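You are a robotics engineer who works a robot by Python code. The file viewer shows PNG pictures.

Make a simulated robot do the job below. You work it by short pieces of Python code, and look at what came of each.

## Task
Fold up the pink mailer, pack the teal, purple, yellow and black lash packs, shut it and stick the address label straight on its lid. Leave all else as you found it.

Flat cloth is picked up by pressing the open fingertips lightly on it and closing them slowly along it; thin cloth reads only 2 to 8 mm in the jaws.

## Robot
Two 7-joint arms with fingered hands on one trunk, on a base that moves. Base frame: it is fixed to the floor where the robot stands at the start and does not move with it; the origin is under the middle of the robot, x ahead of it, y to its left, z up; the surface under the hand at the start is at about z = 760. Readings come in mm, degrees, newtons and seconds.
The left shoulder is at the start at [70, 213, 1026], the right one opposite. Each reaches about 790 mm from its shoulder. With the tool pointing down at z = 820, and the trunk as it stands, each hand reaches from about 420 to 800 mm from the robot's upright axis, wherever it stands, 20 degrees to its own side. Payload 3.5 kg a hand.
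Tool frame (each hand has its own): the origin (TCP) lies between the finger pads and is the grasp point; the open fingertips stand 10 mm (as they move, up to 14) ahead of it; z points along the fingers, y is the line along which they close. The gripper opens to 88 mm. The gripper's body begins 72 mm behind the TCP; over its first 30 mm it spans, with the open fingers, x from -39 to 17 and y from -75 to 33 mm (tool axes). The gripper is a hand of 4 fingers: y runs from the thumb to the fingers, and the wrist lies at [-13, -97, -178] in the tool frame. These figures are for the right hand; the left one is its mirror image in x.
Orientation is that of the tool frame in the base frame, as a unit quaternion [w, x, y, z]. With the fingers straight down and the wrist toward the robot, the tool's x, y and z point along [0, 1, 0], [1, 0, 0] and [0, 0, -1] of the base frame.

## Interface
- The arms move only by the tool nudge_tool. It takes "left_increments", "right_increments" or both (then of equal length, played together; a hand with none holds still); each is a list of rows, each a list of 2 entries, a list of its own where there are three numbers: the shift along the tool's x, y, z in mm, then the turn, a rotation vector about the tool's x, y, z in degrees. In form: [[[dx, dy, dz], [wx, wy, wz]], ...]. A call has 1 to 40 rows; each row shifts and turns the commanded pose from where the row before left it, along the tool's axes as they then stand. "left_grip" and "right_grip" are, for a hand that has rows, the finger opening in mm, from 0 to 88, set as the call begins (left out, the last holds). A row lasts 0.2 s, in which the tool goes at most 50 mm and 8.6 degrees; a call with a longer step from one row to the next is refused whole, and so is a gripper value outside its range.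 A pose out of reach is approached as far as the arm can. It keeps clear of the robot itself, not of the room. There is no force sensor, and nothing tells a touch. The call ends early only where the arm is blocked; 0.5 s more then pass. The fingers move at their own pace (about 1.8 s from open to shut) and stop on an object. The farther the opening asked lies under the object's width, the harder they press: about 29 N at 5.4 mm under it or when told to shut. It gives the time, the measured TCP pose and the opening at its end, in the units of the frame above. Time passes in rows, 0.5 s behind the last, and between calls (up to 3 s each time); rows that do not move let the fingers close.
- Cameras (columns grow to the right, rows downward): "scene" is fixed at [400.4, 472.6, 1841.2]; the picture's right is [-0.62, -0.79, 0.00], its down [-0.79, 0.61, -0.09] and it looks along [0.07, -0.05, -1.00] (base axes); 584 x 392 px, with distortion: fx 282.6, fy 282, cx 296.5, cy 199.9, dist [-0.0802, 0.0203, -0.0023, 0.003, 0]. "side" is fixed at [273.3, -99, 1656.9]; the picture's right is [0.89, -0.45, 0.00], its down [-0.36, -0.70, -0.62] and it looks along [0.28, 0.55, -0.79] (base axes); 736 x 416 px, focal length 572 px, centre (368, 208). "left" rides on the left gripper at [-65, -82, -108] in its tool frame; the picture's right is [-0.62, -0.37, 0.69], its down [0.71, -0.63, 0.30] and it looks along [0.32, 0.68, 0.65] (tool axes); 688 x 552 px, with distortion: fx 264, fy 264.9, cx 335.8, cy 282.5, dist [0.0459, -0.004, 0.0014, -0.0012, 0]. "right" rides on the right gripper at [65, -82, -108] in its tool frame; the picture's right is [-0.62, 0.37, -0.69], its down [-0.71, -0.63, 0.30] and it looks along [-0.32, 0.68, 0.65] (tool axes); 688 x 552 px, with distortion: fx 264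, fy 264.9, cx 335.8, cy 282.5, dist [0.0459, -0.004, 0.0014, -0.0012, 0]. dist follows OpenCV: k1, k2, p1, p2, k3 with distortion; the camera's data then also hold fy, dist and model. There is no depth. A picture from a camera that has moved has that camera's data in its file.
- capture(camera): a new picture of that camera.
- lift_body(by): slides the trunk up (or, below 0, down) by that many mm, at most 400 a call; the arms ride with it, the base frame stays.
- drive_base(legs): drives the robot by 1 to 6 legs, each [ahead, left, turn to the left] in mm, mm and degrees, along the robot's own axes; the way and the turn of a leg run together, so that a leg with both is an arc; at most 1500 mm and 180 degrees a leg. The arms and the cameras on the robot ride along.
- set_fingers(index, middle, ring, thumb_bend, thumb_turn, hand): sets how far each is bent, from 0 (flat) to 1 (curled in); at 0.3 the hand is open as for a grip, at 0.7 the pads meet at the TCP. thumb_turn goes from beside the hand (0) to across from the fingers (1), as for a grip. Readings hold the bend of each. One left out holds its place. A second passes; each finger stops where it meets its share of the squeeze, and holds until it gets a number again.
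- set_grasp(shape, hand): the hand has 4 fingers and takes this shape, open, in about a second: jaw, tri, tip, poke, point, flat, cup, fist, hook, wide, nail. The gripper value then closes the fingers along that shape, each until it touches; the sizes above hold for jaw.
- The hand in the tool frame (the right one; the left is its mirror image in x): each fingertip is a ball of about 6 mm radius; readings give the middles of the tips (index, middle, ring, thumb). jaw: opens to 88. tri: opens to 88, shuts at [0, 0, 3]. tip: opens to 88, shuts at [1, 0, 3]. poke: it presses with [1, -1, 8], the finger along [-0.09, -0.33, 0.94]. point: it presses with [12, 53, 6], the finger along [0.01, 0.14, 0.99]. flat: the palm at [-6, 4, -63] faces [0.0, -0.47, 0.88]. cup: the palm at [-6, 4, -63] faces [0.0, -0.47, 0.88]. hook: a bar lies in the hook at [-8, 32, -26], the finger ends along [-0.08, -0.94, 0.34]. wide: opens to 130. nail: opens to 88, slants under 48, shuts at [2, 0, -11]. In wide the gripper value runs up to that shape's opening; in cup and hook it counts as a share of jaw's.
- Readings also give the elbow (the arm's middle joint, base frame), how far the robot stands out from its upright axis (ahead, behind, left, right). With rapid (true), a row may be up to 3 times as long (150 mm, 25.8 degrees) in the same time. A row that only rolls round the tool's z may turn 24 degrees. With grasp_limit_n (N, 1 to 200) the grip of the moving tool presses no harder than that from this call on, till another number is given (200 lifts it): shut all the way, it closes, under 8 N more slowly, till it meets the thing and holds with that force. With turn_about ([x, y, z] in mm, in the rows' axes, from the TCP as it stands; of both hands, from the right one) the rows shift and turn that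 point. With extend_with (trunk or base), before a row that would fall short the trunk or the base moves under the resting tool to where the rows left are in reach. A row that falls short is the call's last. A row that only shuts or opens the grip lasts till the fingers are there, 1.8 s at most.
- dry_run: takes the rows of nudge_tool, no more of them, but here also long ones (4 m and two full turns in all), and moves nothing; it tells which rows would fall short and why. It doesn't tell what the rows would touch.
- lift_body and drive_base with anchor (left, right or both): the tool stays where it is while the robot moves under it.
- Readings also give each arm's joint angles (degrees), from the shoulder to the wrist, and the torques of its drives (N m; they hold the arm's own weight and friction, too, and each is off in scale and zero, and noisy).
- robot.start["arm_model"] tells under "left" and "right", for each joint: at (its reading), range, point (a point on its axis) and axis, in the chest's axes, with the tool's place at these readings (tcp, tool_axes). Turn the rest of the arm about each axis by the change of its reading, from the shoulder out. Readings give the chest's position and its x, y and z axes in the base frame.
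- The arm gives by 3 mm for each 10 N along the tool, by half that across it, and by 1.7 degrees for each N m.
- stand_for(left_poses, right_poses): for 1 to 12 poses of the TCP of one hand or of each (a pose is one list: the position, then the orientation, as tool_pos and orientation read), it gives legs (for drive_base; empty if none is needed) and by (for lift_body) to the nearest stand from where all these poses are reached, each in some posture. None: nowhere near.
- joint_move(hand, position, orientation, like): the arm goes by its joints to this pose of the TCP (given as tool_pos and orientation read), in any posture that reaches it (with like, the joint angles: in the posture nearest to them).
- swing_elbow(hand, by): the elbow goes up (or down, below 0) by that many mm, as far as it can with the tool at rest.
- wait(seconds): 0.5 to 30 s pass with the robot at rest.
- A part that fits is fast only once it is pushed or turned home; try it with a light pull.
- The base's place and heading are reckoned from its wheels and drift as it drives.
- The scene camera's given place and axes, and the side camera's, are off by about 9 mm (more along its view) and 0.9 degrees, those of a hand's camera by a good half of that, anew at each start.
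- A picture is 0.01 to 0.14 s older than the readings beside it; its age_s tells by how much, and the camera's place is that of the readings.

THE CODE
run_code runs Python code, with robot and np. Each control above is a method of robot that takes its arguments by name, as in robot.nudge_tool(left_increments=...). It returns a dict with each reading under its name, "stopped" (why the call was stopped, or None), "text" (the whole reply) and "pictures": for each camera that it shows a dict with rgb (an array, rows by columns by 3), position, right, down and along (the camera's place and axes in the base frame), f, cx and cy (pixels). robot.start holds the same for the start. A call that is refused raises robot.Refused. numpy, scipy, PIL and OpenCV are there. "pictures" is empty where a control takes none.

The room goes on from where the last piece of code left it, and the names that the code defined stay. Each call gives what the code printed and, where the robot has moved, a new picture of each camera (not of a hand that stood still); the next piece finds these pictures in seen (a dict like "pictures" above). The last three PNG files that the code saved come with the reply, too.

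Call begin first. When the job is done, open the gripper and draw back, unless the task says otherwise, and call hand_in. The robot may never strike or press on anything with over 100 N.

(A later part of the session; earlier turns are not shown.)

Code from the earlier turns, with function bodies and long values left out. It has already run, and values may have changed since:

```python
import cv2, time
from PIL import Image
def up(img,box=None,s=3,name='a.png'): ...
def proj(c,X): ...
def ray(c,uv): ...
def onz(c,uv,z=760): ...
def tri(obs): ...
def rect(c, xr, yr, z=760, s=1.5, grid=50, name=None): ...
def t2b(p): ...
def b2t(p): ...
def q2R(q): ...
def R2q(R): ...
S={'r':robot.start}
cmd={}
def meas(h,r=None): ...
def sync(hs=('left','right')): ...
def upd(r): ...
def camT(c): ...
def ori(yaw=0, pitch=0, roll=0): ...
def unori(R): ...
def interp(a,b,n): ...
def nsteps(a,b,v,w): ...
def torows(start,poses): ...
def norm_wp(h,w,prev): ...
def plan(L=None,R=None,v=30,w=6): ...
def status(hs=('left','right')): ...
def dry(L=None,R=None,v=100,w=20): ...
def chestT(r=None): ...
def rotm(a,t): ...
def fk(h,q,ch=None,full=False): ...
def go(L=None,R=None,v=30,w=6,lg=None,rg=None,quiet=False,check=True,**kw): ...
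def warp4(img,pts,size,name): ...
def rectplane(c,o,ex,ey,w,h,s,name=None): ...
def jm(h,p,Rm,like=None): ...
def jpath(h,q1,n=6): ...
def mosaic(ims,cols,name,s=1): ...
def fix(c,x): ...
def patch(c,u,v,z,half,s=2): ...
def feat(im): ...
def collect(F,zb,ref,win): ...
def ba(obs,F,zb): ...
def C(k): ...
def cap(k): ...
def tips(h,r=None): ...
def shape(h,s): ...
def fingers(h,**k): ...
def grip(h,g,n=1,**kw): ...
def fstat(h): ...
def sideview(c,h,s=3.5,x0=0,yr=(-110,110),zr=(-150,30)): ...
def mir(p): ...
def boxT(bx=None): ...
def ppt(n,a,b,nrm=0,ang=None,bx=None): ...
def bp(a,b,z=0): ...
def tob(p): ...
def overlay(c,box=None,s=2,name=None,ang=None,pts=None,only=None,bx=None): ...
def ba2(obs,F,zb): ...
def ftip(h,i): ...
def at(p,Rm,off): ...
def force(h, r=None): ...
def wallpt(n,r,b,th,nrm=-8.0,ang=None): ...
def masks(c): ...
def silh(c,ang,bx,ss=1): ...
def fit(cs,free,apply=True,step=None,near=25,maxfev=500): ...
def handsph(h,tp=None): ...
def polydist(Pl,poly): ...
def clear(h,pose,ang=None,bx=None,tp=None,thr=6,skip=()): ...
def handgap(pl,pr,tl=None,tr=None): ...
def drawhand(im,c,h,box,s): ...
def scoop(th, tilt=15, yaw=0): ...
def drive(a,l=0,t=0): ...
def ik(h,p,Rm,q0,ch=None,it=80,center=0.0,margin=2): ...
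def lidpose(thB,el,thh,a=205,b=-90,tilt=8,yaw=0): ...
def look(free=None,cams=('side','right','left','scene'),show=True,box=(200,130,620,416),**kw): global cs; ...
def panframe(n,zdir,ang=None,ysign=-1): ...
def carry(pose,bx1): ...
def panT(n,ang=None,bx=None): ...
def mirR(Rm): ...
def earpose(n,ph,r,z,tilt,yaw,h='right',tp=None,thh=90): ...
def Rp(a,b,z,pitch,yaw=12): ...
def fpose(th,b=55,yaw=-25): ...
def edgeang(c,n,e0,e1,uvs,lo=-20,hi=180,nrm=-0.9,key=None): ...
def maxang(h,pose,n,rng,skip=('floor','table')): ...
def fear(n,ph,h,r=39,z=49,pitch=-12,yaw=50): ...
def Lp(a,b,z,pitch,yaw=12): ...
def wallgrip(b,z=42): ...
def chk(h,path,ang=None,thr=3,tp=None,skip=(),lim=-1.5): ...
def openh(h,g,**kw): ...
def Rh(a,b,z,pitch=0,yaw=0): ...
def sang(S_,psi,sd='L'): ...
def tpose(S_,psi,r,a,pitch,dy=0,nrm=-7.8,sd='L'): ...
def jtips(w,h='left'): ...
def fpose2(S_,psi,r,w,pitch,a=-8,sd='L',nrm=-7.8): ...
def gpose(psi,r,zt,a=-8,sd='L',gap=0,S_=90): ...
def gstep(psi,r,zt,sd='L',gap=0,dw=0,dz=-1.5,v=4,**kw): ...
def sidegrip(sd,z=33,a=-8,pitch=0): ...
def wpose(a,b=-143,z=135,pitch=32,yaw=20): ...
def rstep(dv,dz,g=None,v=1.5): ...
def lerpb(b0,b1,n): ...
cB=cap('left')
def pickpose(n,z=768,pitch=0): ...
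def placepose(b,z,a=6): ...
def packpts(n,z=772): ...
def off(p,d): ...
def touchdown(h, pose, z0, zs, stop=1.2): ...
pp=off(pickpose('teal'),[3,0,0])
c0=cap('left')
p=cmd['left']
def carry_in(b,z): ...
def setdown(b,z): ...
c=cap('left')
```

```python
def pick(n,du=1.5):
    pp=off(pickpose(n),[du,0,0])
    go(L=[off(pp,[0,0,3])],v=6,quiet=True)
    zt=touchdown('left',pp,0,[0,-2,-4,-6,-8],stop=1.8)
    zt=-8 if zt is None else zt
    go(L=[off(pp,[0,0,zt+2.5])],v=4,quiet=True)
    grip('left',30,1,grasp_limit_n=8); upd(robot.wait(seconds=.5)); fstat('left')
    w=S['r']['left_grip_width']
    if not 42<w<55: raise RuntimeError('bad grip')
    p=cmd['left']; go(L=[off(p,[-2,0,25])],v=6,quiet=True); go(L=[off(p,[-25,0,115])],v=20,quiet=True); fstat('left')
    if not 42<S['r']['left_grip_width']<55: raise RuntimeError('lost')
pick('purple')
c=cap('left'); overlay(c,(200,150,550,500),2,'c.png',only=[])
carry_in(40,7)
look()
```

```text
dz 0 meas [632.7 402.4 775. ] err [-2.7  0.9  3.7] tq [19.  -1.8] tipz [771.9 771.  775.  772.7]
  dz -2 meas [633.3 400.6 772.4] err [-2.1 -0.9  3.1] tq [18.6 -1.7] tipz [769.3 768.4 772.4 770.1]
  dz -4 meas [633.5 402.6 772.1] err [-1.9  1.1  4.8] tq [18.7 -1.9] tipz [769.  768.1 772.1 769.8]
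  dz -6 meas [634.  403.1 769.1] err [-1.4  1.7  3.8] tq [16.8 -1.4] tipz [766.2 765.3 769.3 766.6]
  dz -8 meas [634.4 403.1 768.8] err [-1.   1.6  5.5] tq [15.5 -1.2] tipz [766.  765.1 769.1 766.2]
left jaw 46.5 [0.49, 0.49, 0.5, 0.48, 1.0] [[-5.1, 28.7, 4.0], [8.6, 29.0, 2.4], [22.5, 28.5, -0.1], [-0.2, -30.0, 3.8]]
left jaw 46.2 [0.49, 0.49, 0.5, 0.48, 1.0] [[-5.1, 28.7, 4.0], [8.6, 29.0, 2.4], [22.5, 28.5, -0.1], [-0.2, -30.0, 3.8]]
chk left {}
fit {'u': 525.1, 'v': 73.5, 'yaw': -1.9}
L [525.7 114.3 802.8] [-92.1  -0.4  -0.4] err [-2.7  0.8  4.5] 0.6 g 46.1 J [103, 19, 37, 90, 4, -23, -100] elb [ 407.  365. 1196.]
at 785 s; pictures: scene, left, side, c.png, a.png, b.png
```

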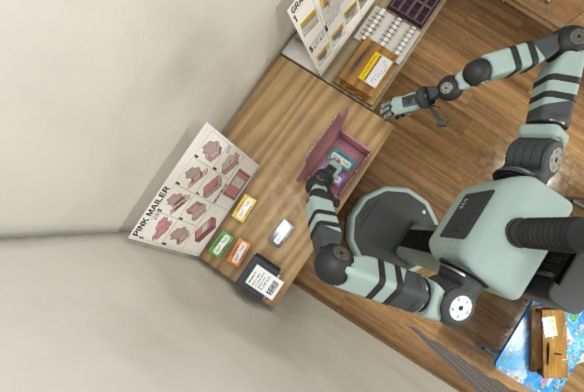

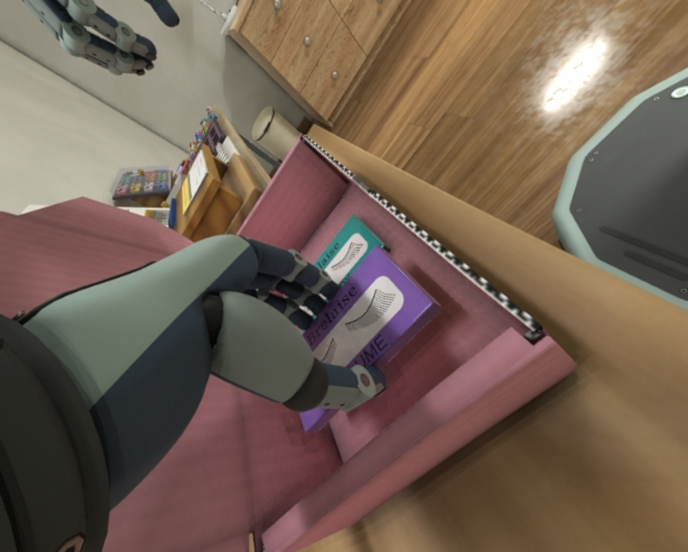

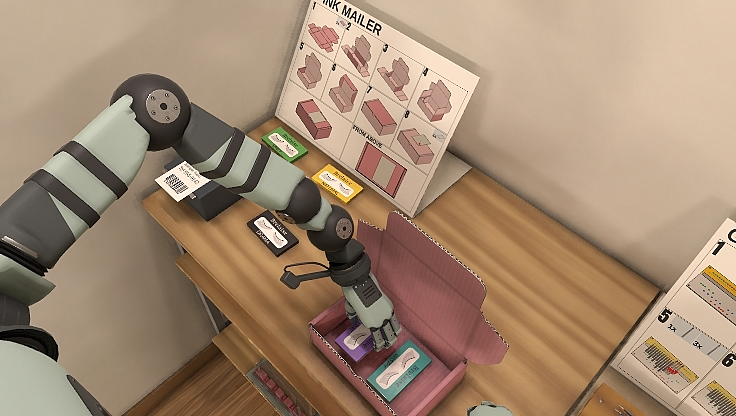

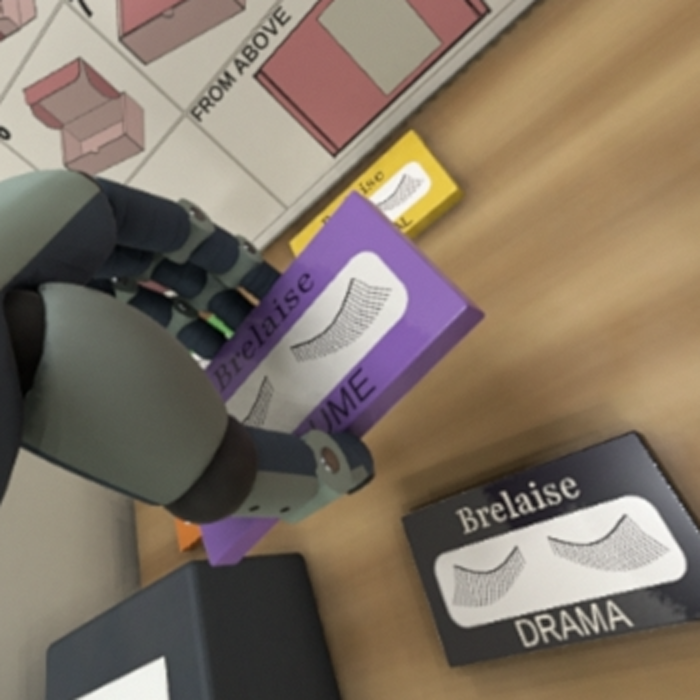

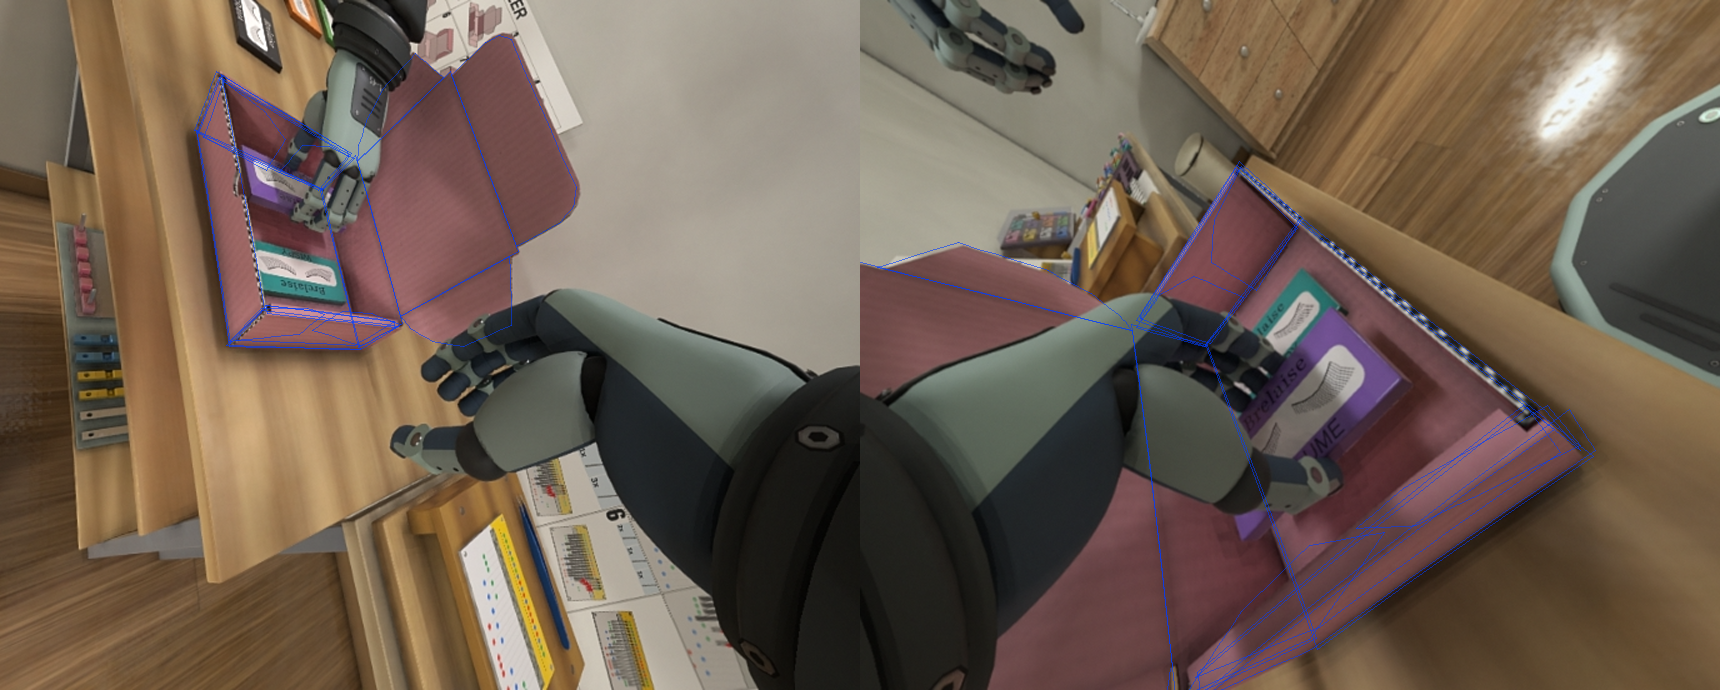

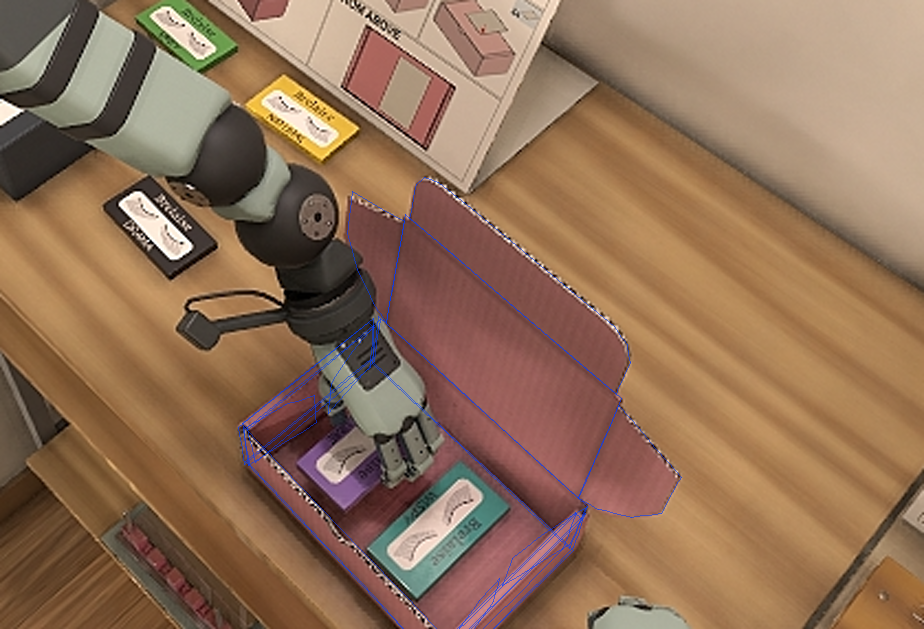

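```python
setdown(40,7)
look()
pa=[((510,300,885),ori(-45,0)),off(pickpose('yellow',860),[-20,0,0]),off(pickpose('yellow',787),[1,0,0])]
chk('left',pa,thr=12,skip=('packs',))
go(L=pa[:2],v=25,w=7,quiet=True)
go(L=pa[2:],v=12)
c=cap('left'); overlay(c,(200,150,550,500),2.5,'c.png',only=[],pts=packpts('yellow',771)+list(tips('left'))); print(tips('left').round(1))
```

```text
dz 0 meas [531.1 113.3 776.8] err [-0.3  0.9  3.5] tq [20.4 -1.5] tipz [772.6 772.8 776.6 774.2]
  dz -2 meas [529.9 113.8 776.2] err [-1.5  1.4  4.9] tq [20.5 -1.5] tipz [772.  772.2 776.  773.6]
  dz -4 meas [528.6 114.7 773.9] err [-2.8  2.3  4.6] tq [20.  -1.4] tipz [769.7 769.9 774.1 771.3]
  dz -6 meas [529.4 115.3 772.4] err [-2.   2.9  5.1] tq [18.1 -1.6] tipz [768.4 768.4 773.2 769.6]
  dz -8 meas [529.5 114.8 772.1] err [-1.9  2.3  6.8] tq [16.5 -1.2] tipz [767.8 769.1 773.  769.2]
chk left {}
L [725.8 404.  794.5] [ 2.4 -0.5 -0.3] err [-1.   1.9  4.2] 0.6 g 60.9 J [94, 29, 36, 53, 17, -6, -43] elb [ 387.  410. 1145.]
[[761.6 400.5 791.6]
 [761.3 414.4 791.1]
 [760.7 428.5 793.8]
 [689.  403.1 792.5]]
at 802 s; pictures: scene, left, side, a.png, b.png, c.png
```

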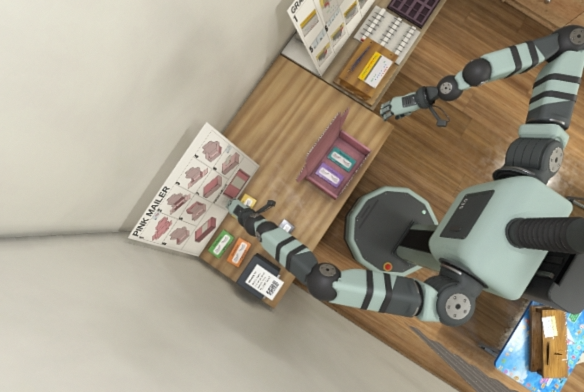

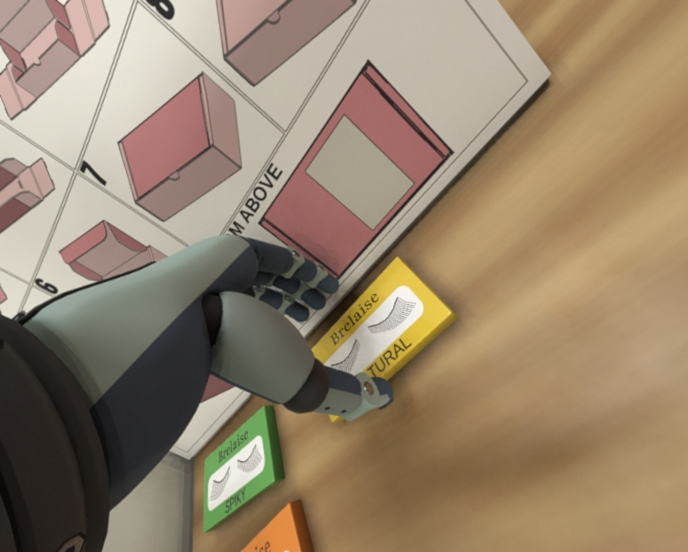

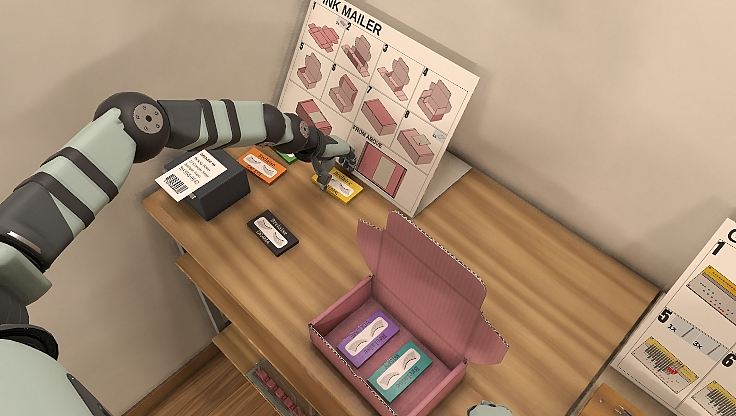

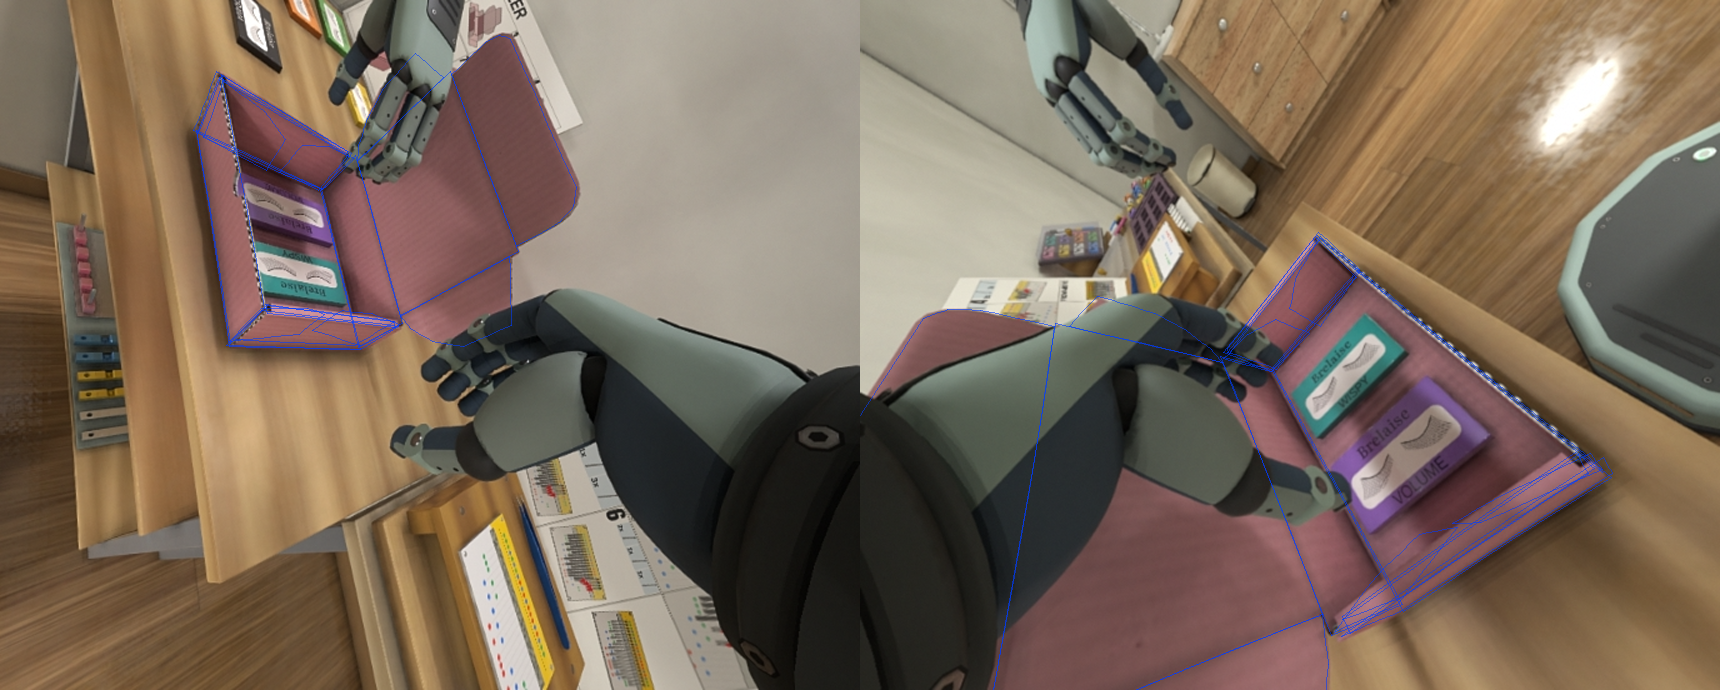

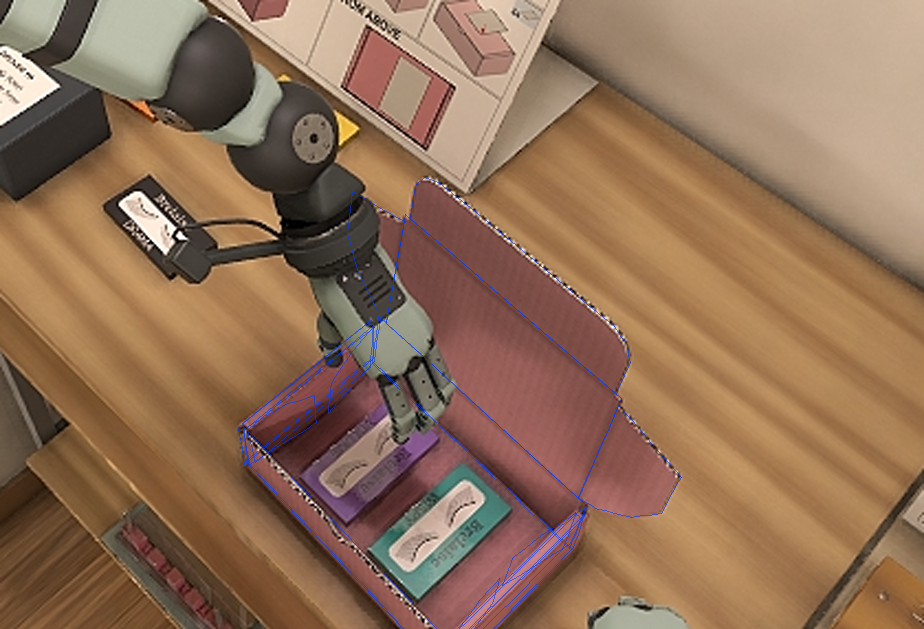

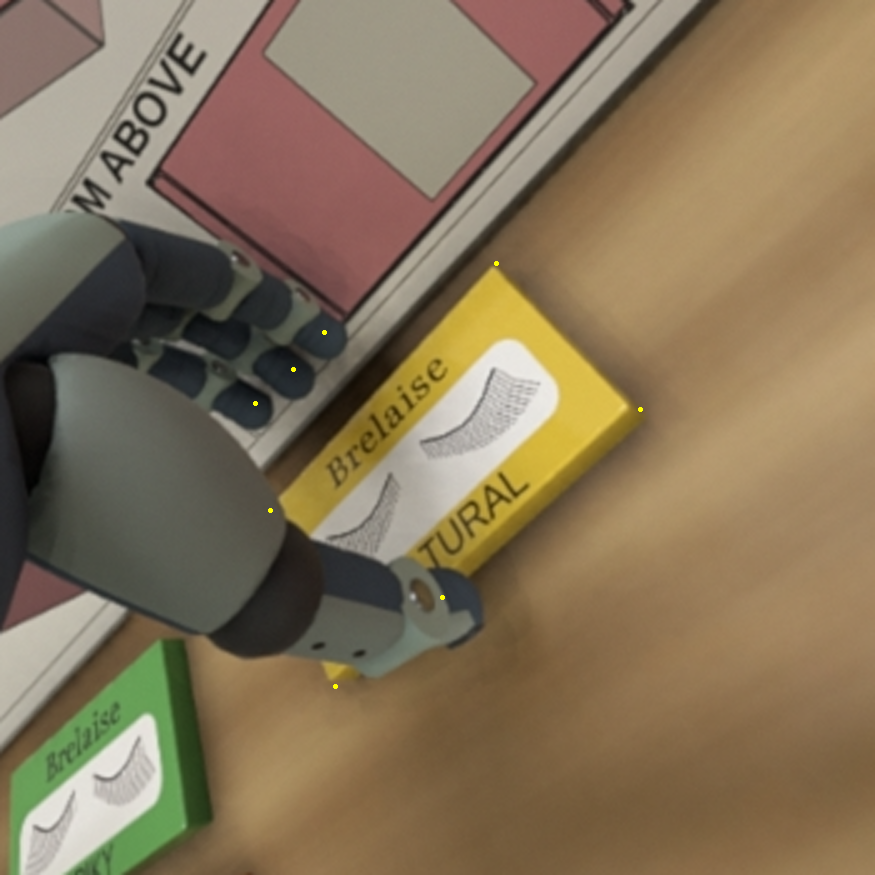

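```python
cDiag=c
pick('yellow',du=1)
c=cap('left'); overlay(c,(200,150,550,500),2,'c.png',only=[])
go(L=[((600,390,885),ori(-10,0))],v=22,quiet=True)
carry_in(-33,18)
look()
```

```text
dz 0 meas [725.1 403.4 773.9] err [-1.7  1.3  2.6] tq [22.3 -2.8] tipz [771.  770.5 773.2 771.9]
  dz -2 meas [724.5 402.2 772.6] err [-2.3  0.1  3.3] tq [22.3 -2.8] tipz [769.7 769.2 771.9 770.6]
  dz -4 meas [726.1 403.9 771.1] err [-0.7  1.8  3.8] tq [22.4 -2.8] tipz [768.2 767.7 770.4 769.1]
  dz -6 meas [724.6 403.1 769.4] err [-2.2  1.   4.1] tq [21.  -2.4] tipz [766.7 767.1 768.9 767.2]
  dz -8 meas [725.3 403.  769.5] err [-1.5  0.9  6.2] tq [19.4 -2.2] tipz [766.9 766.2 769.2 767.2]
left jaw 46.9 [0.48, 0.49, 0.49, 0.49, 1.0] [[-4.5, 28.7, 4.1], [9.2, 30.0, 3.2], [22.9, 28.9, -1.2], [0.1, -29.9, 2.7]]
left jaw 46.9 [0.48, 0.49, 0.49, 0.49, 1.0] [[-4.5, 28.7, 4.1], [9.2, 30.0, 3.2], [22.9, 28.9, -1.2], [-0.1, -30.5, 2.9]]
chk left {}
fit {'u': 525.4, 'v': 73.9, 'yaw': -1.8}
L [522.9  42.  813.2] [-92.   -0.1  -0.5] err [-3.4  1.2  3.9] 0.5 g 47.1 J [102, 10, 43, 86, 7, -21, -93] elb [ 414.  318. 1194.]
at 821 s; pictures: scene, left, side, c.png, a.png, b.png
```

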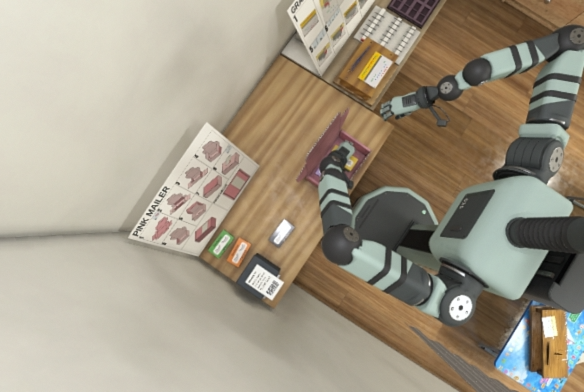

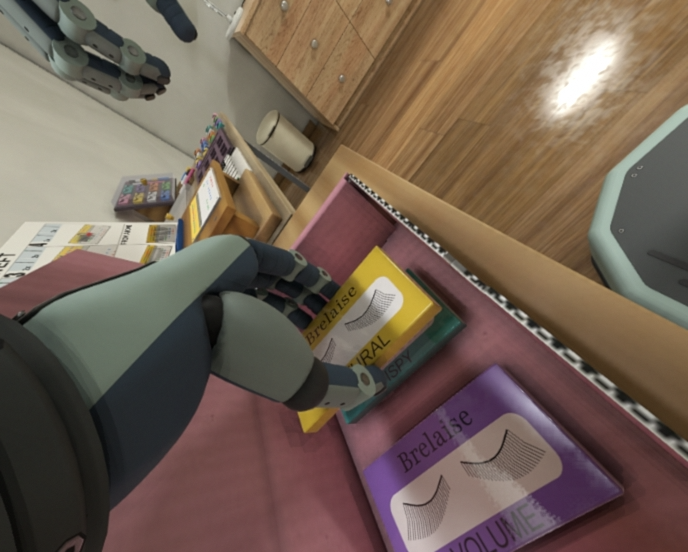

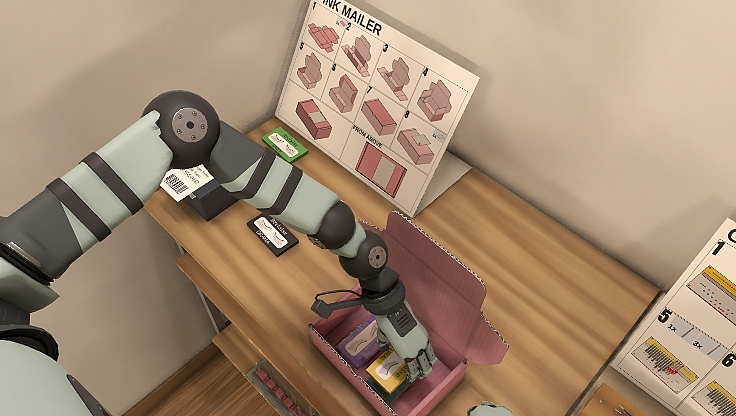

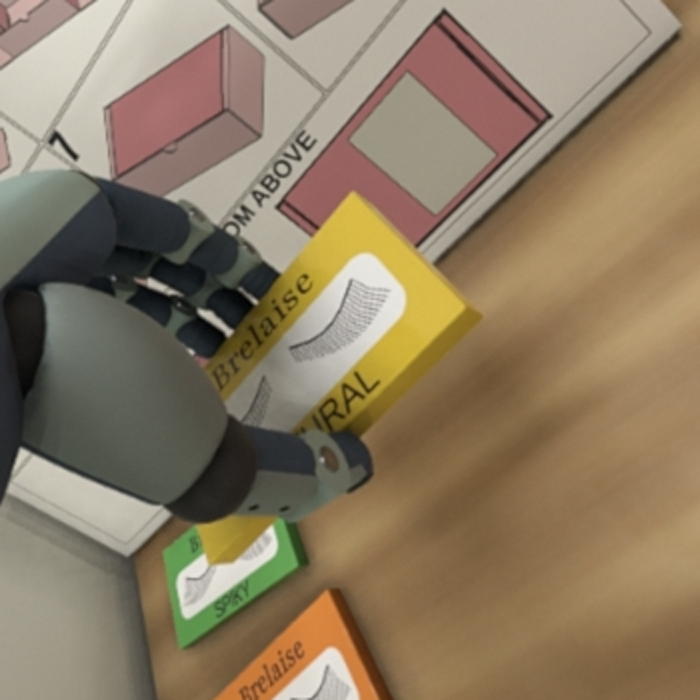

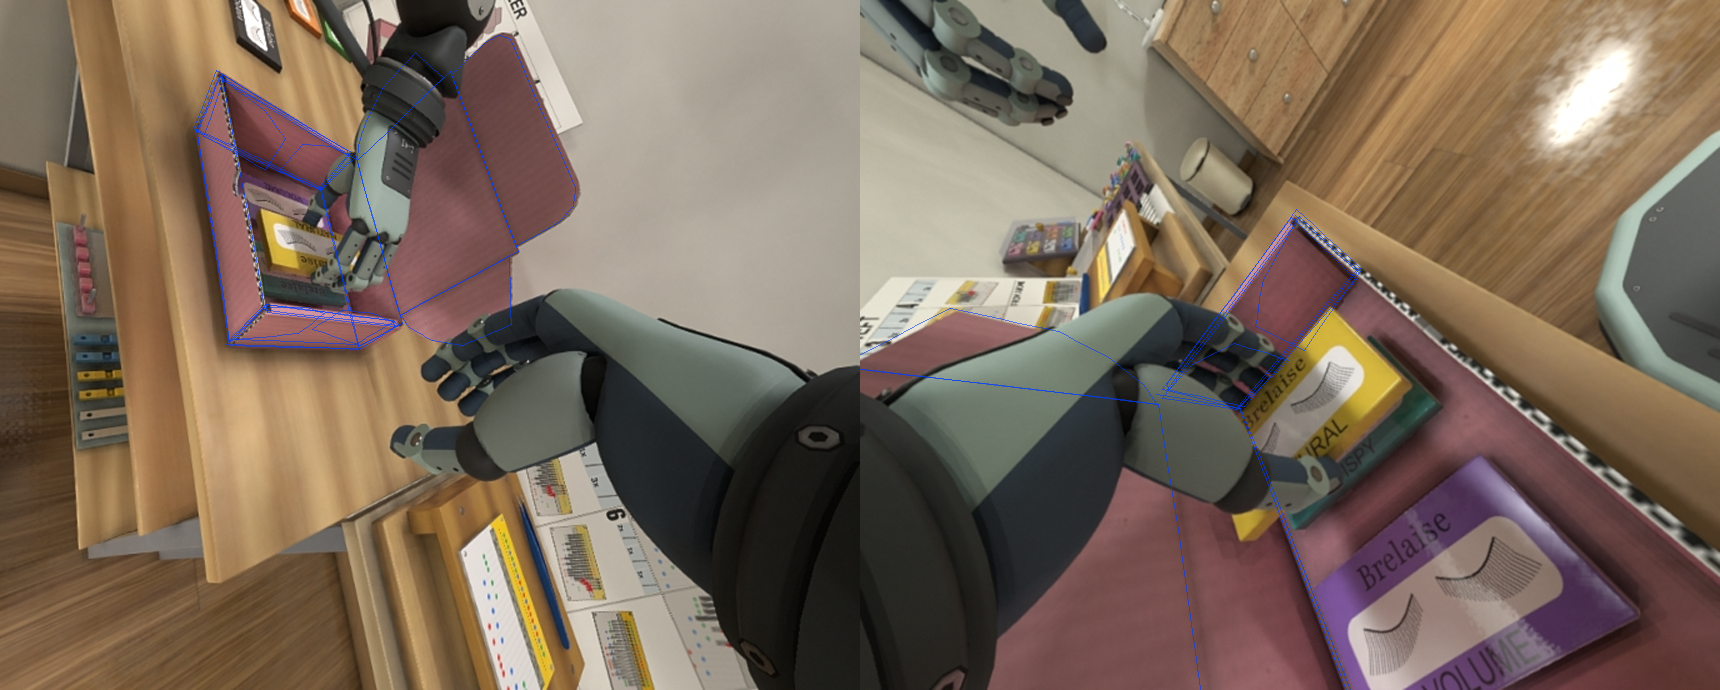

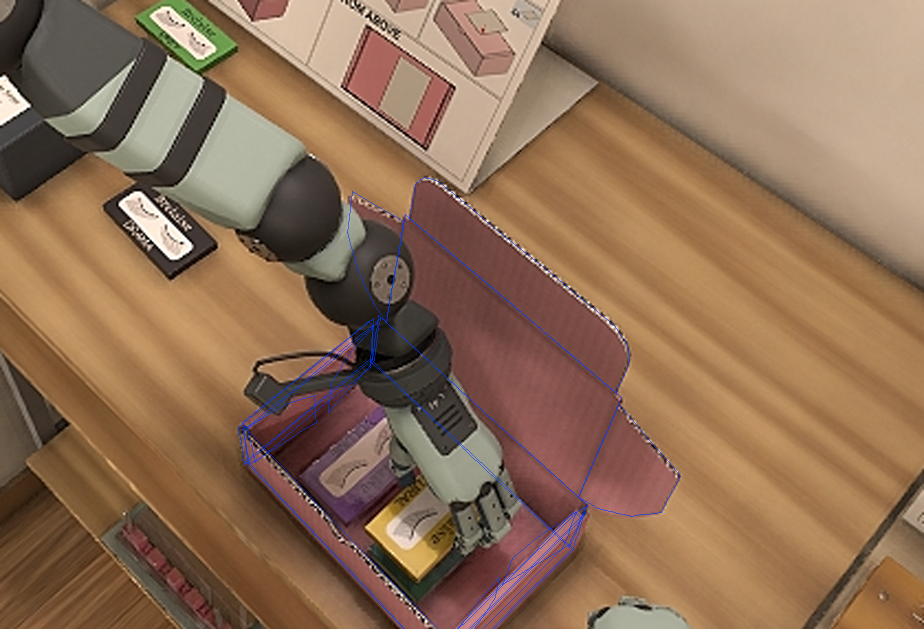

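```python
def setdown2(b,z):
    pq=off(placepose(b,z),[3,-1,0])
    go(L=[off(pq,[0,0,4])],v=7,quiet=True)
    touchdown('left',pq,0,[-1,-3,-5,-6.5],stop=2.0)
    openh('left',60)
    go(L=[off(pq,[0,0,25])],v=8,quiet=True); go(L=[placepose(b,115)],v=20,quiet=True)
setdown2(-33,18)
c1=cap('left')
go(L=[((510,300,885),ori(-45,0)),pickpose('black',860)],v=25,w=7,quiet=True)
go(L=[off(pickpose('black',787),[2,0,0])],v=15)
c=cap('left'); 
mosaic([overlay(c1,(200,150,600,500),2,only=[]),overlay(c,(200,150,600,500),2,only=[],pts=packpts('black',771)+list(tips('left')))],2,'c.png')
pick('black',du=2)
carry_in(40,18)
look()
```

```text
dz -1 meas [528.3  41.8 787.4] err [-1.   1.9  4.1] tq [20.4 -1.5] tipz [783.  784.1 787.9 784.5]
  dz -3 meas [527.5  41.3 785.7] err [-1.8  1.5  4.4] tq [20.4 -1.6] tipz [781.3 782.4 786.2 782.8]
  dz -5 meas [527.4  41.5 784.5] err [-2.   1.7  5.2] tq [20.4 -1.4] tipz [781.7 781.2 785.  781.6]
  dz -6.5 meas [526.7  41.4 782.7] err [-2.6  1.6  4.9] tq [20.4 -1.5] tipz [779.9 779.4 783.2 779.8]
L [556.4 399.5 795.5] [-3.5 -0.5  0.2] err [-0.  -0.9  5.2] 0.7 g 60.0 J [113, 55, 26, 105, 14, 21, -56] elb [ 296.  522. 1194.]
  dz 0 meas [556.3 399.7 777.3] err [-0.1 -0.6  6. ] tq [15.3 -1.1] tipz [773.8 774.5 777.6 774.1]
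  dz -2 meas [556.4 401.3 774.9] err [-0.   1.   5.6] tq [14.9 -1. ] tipz [771.4 772.1 775.2 771.7]
  dz -4 meas [556.3 399.7 772.3] err [-0.  -0.6  5. ] tq [15.5 -0.9] tipz [768.8 769.5 772.6 769.1]
  dz -6 meas [556.8 401.3 770.7] err [0.4 1.  5.4] tq [15.  -0.9] tipz [767.2 767.9 771.  767.5]
  dz -8 meas [555.9 400.5 769.7] err [-0.5  0.1  6.4] tq [13.6 -0.5] tipz [766.3 765.3 770.1 766.3]
left jaw 46.8 [0.49, 0.49, 0.5, 0.48, 1.0] [[-4.5, 27.9, 2.6], [9.1, 28.7, 3.5], [23.5, 29.1, -0.3], [0.1, -30.4, 3.6]]
left jaw 46.8 [0.49, 0.49, 0.5, 0.48, 1.0] [[-5.2, 29.2, 3.9], [9.1, 28.7, 3.5], [23.5, 29.1, -0.3], [0.1, -30.4, 3.6]]
chk left {}
fit {'u': 524.9, 'v': 73.7, 'yaw': -1.8}
L [525.5 116.4 813.1] [-92.   -0.4  -0.3] err [-2.7  2.8  3.8] 0.5 g 46.6 J [104, 21, 39, 91, 7, -23, -101] elb [ 400.  371. 1200.]
at 854 s; pictures: scene, left, side, c.png, a.png, b.png
```

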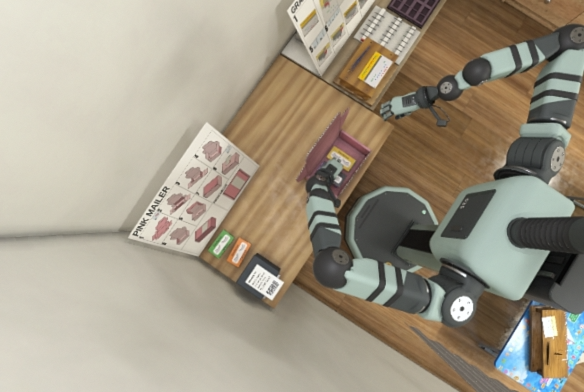

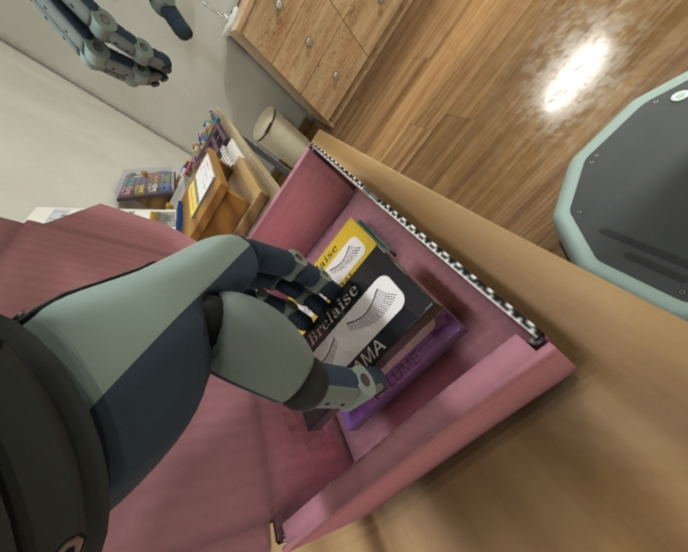

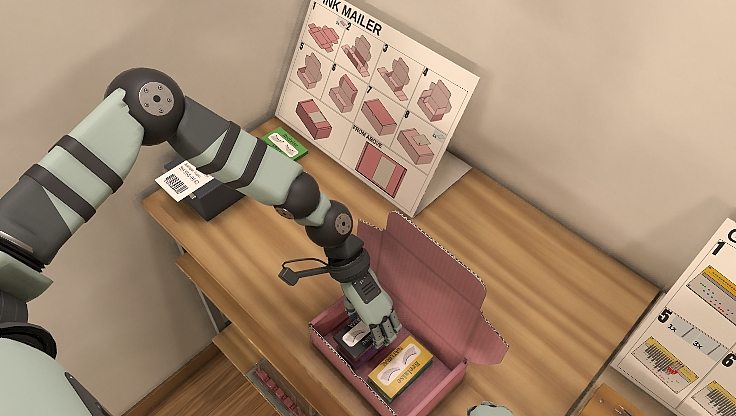

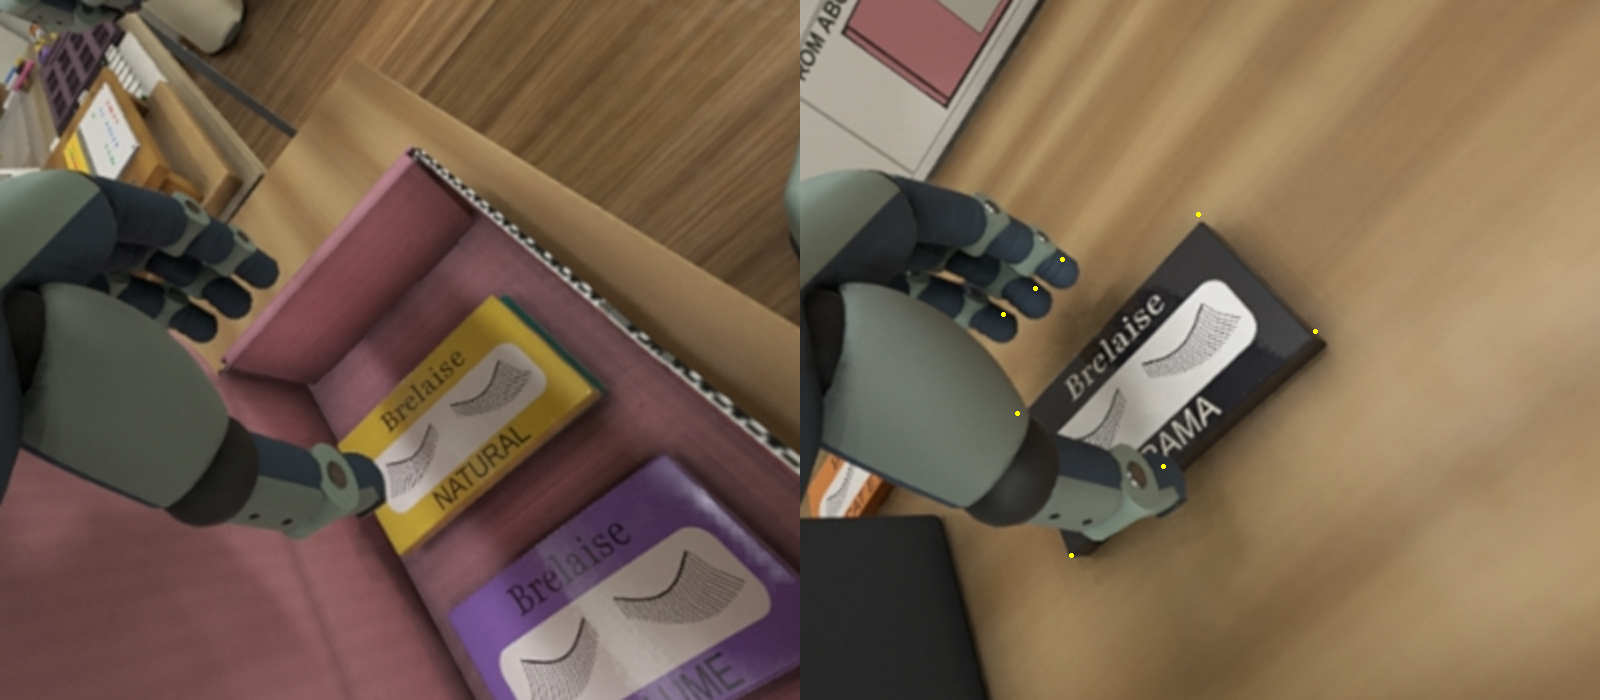

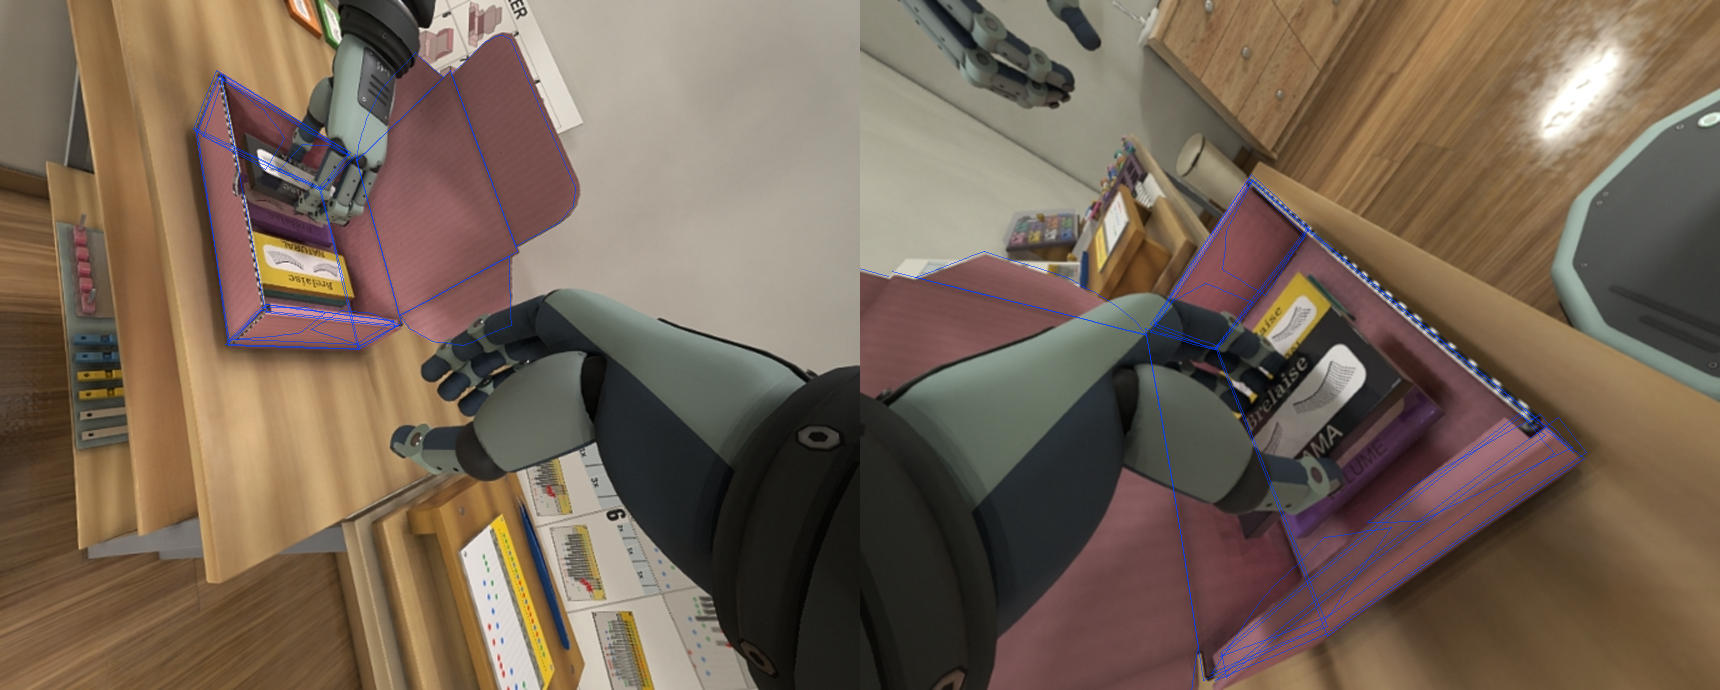

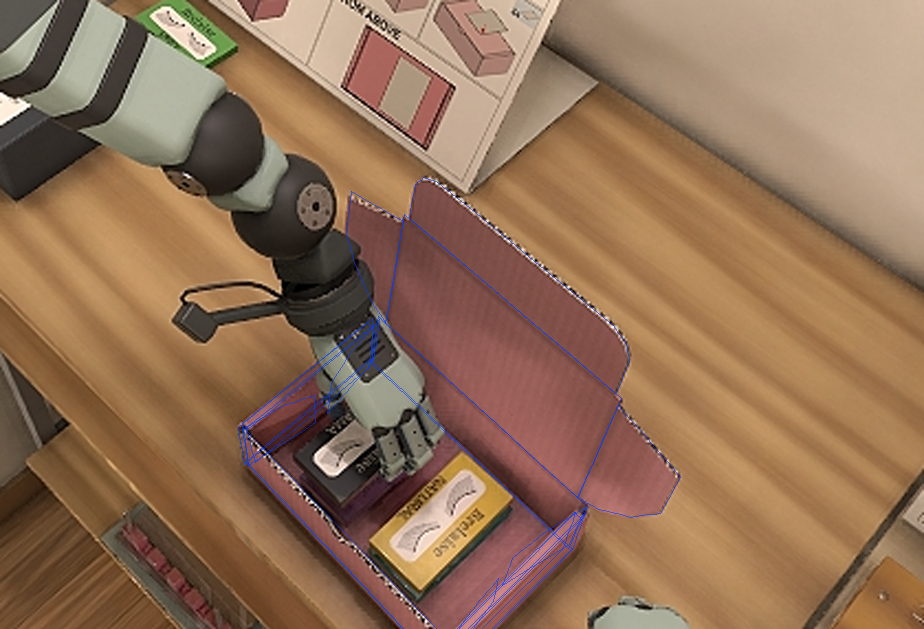

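```python
setdown2(40,17.5)
go(L=[((500,280,900),ori(-50,0))],v=25,w=7,quiet=True)
look(['u','v','yaw','B','L','WL','WR','T'])
cB2=cB
mosaic([up(cB,(0,0,460,290),2) if False else Image.fromarray(cv2.resize(cDiag['rgb'][0:330,40:560],None,fx=2,fy=2,interpolation=cv2.INTER_CUBIC))],1,'c.png')
```

```text
dz -1 meas [530.1 114.9 788.3] err [-1.1  2.2  5.5] tq [20.1 -1.4] tipz [784.2 784.6 788.  784.9]
  dz -3 meas [529.8 114.2 784.5] err [-1.4  1.6  3.7] tq [20.4 -1.3] tipz [780.3 780.8 784.4 781.1]
  dz -5 meas [528.3 114.9 783.5] err [-2.9  2.3  4.7] tq [19.8 -1.5] tipz [779.3 779.8 783.4 780.1]
  dz -6.5 meas [528.4 114.8 783.1] err [-2.8  2.1  5.8] tq [18.8 -1.4] tipz [778.7 779.4 783.  779.7]
fit {'u': 525.1, 'v': 73.6, 'yaw': -1.9, 'B': 84.3, 'L': -0.7, 'WL': -2.2, 'WR': -2.2, 'T': -1.1}
at 866 s; pictures: scene, left, side, a.png, b.png, c.png
```

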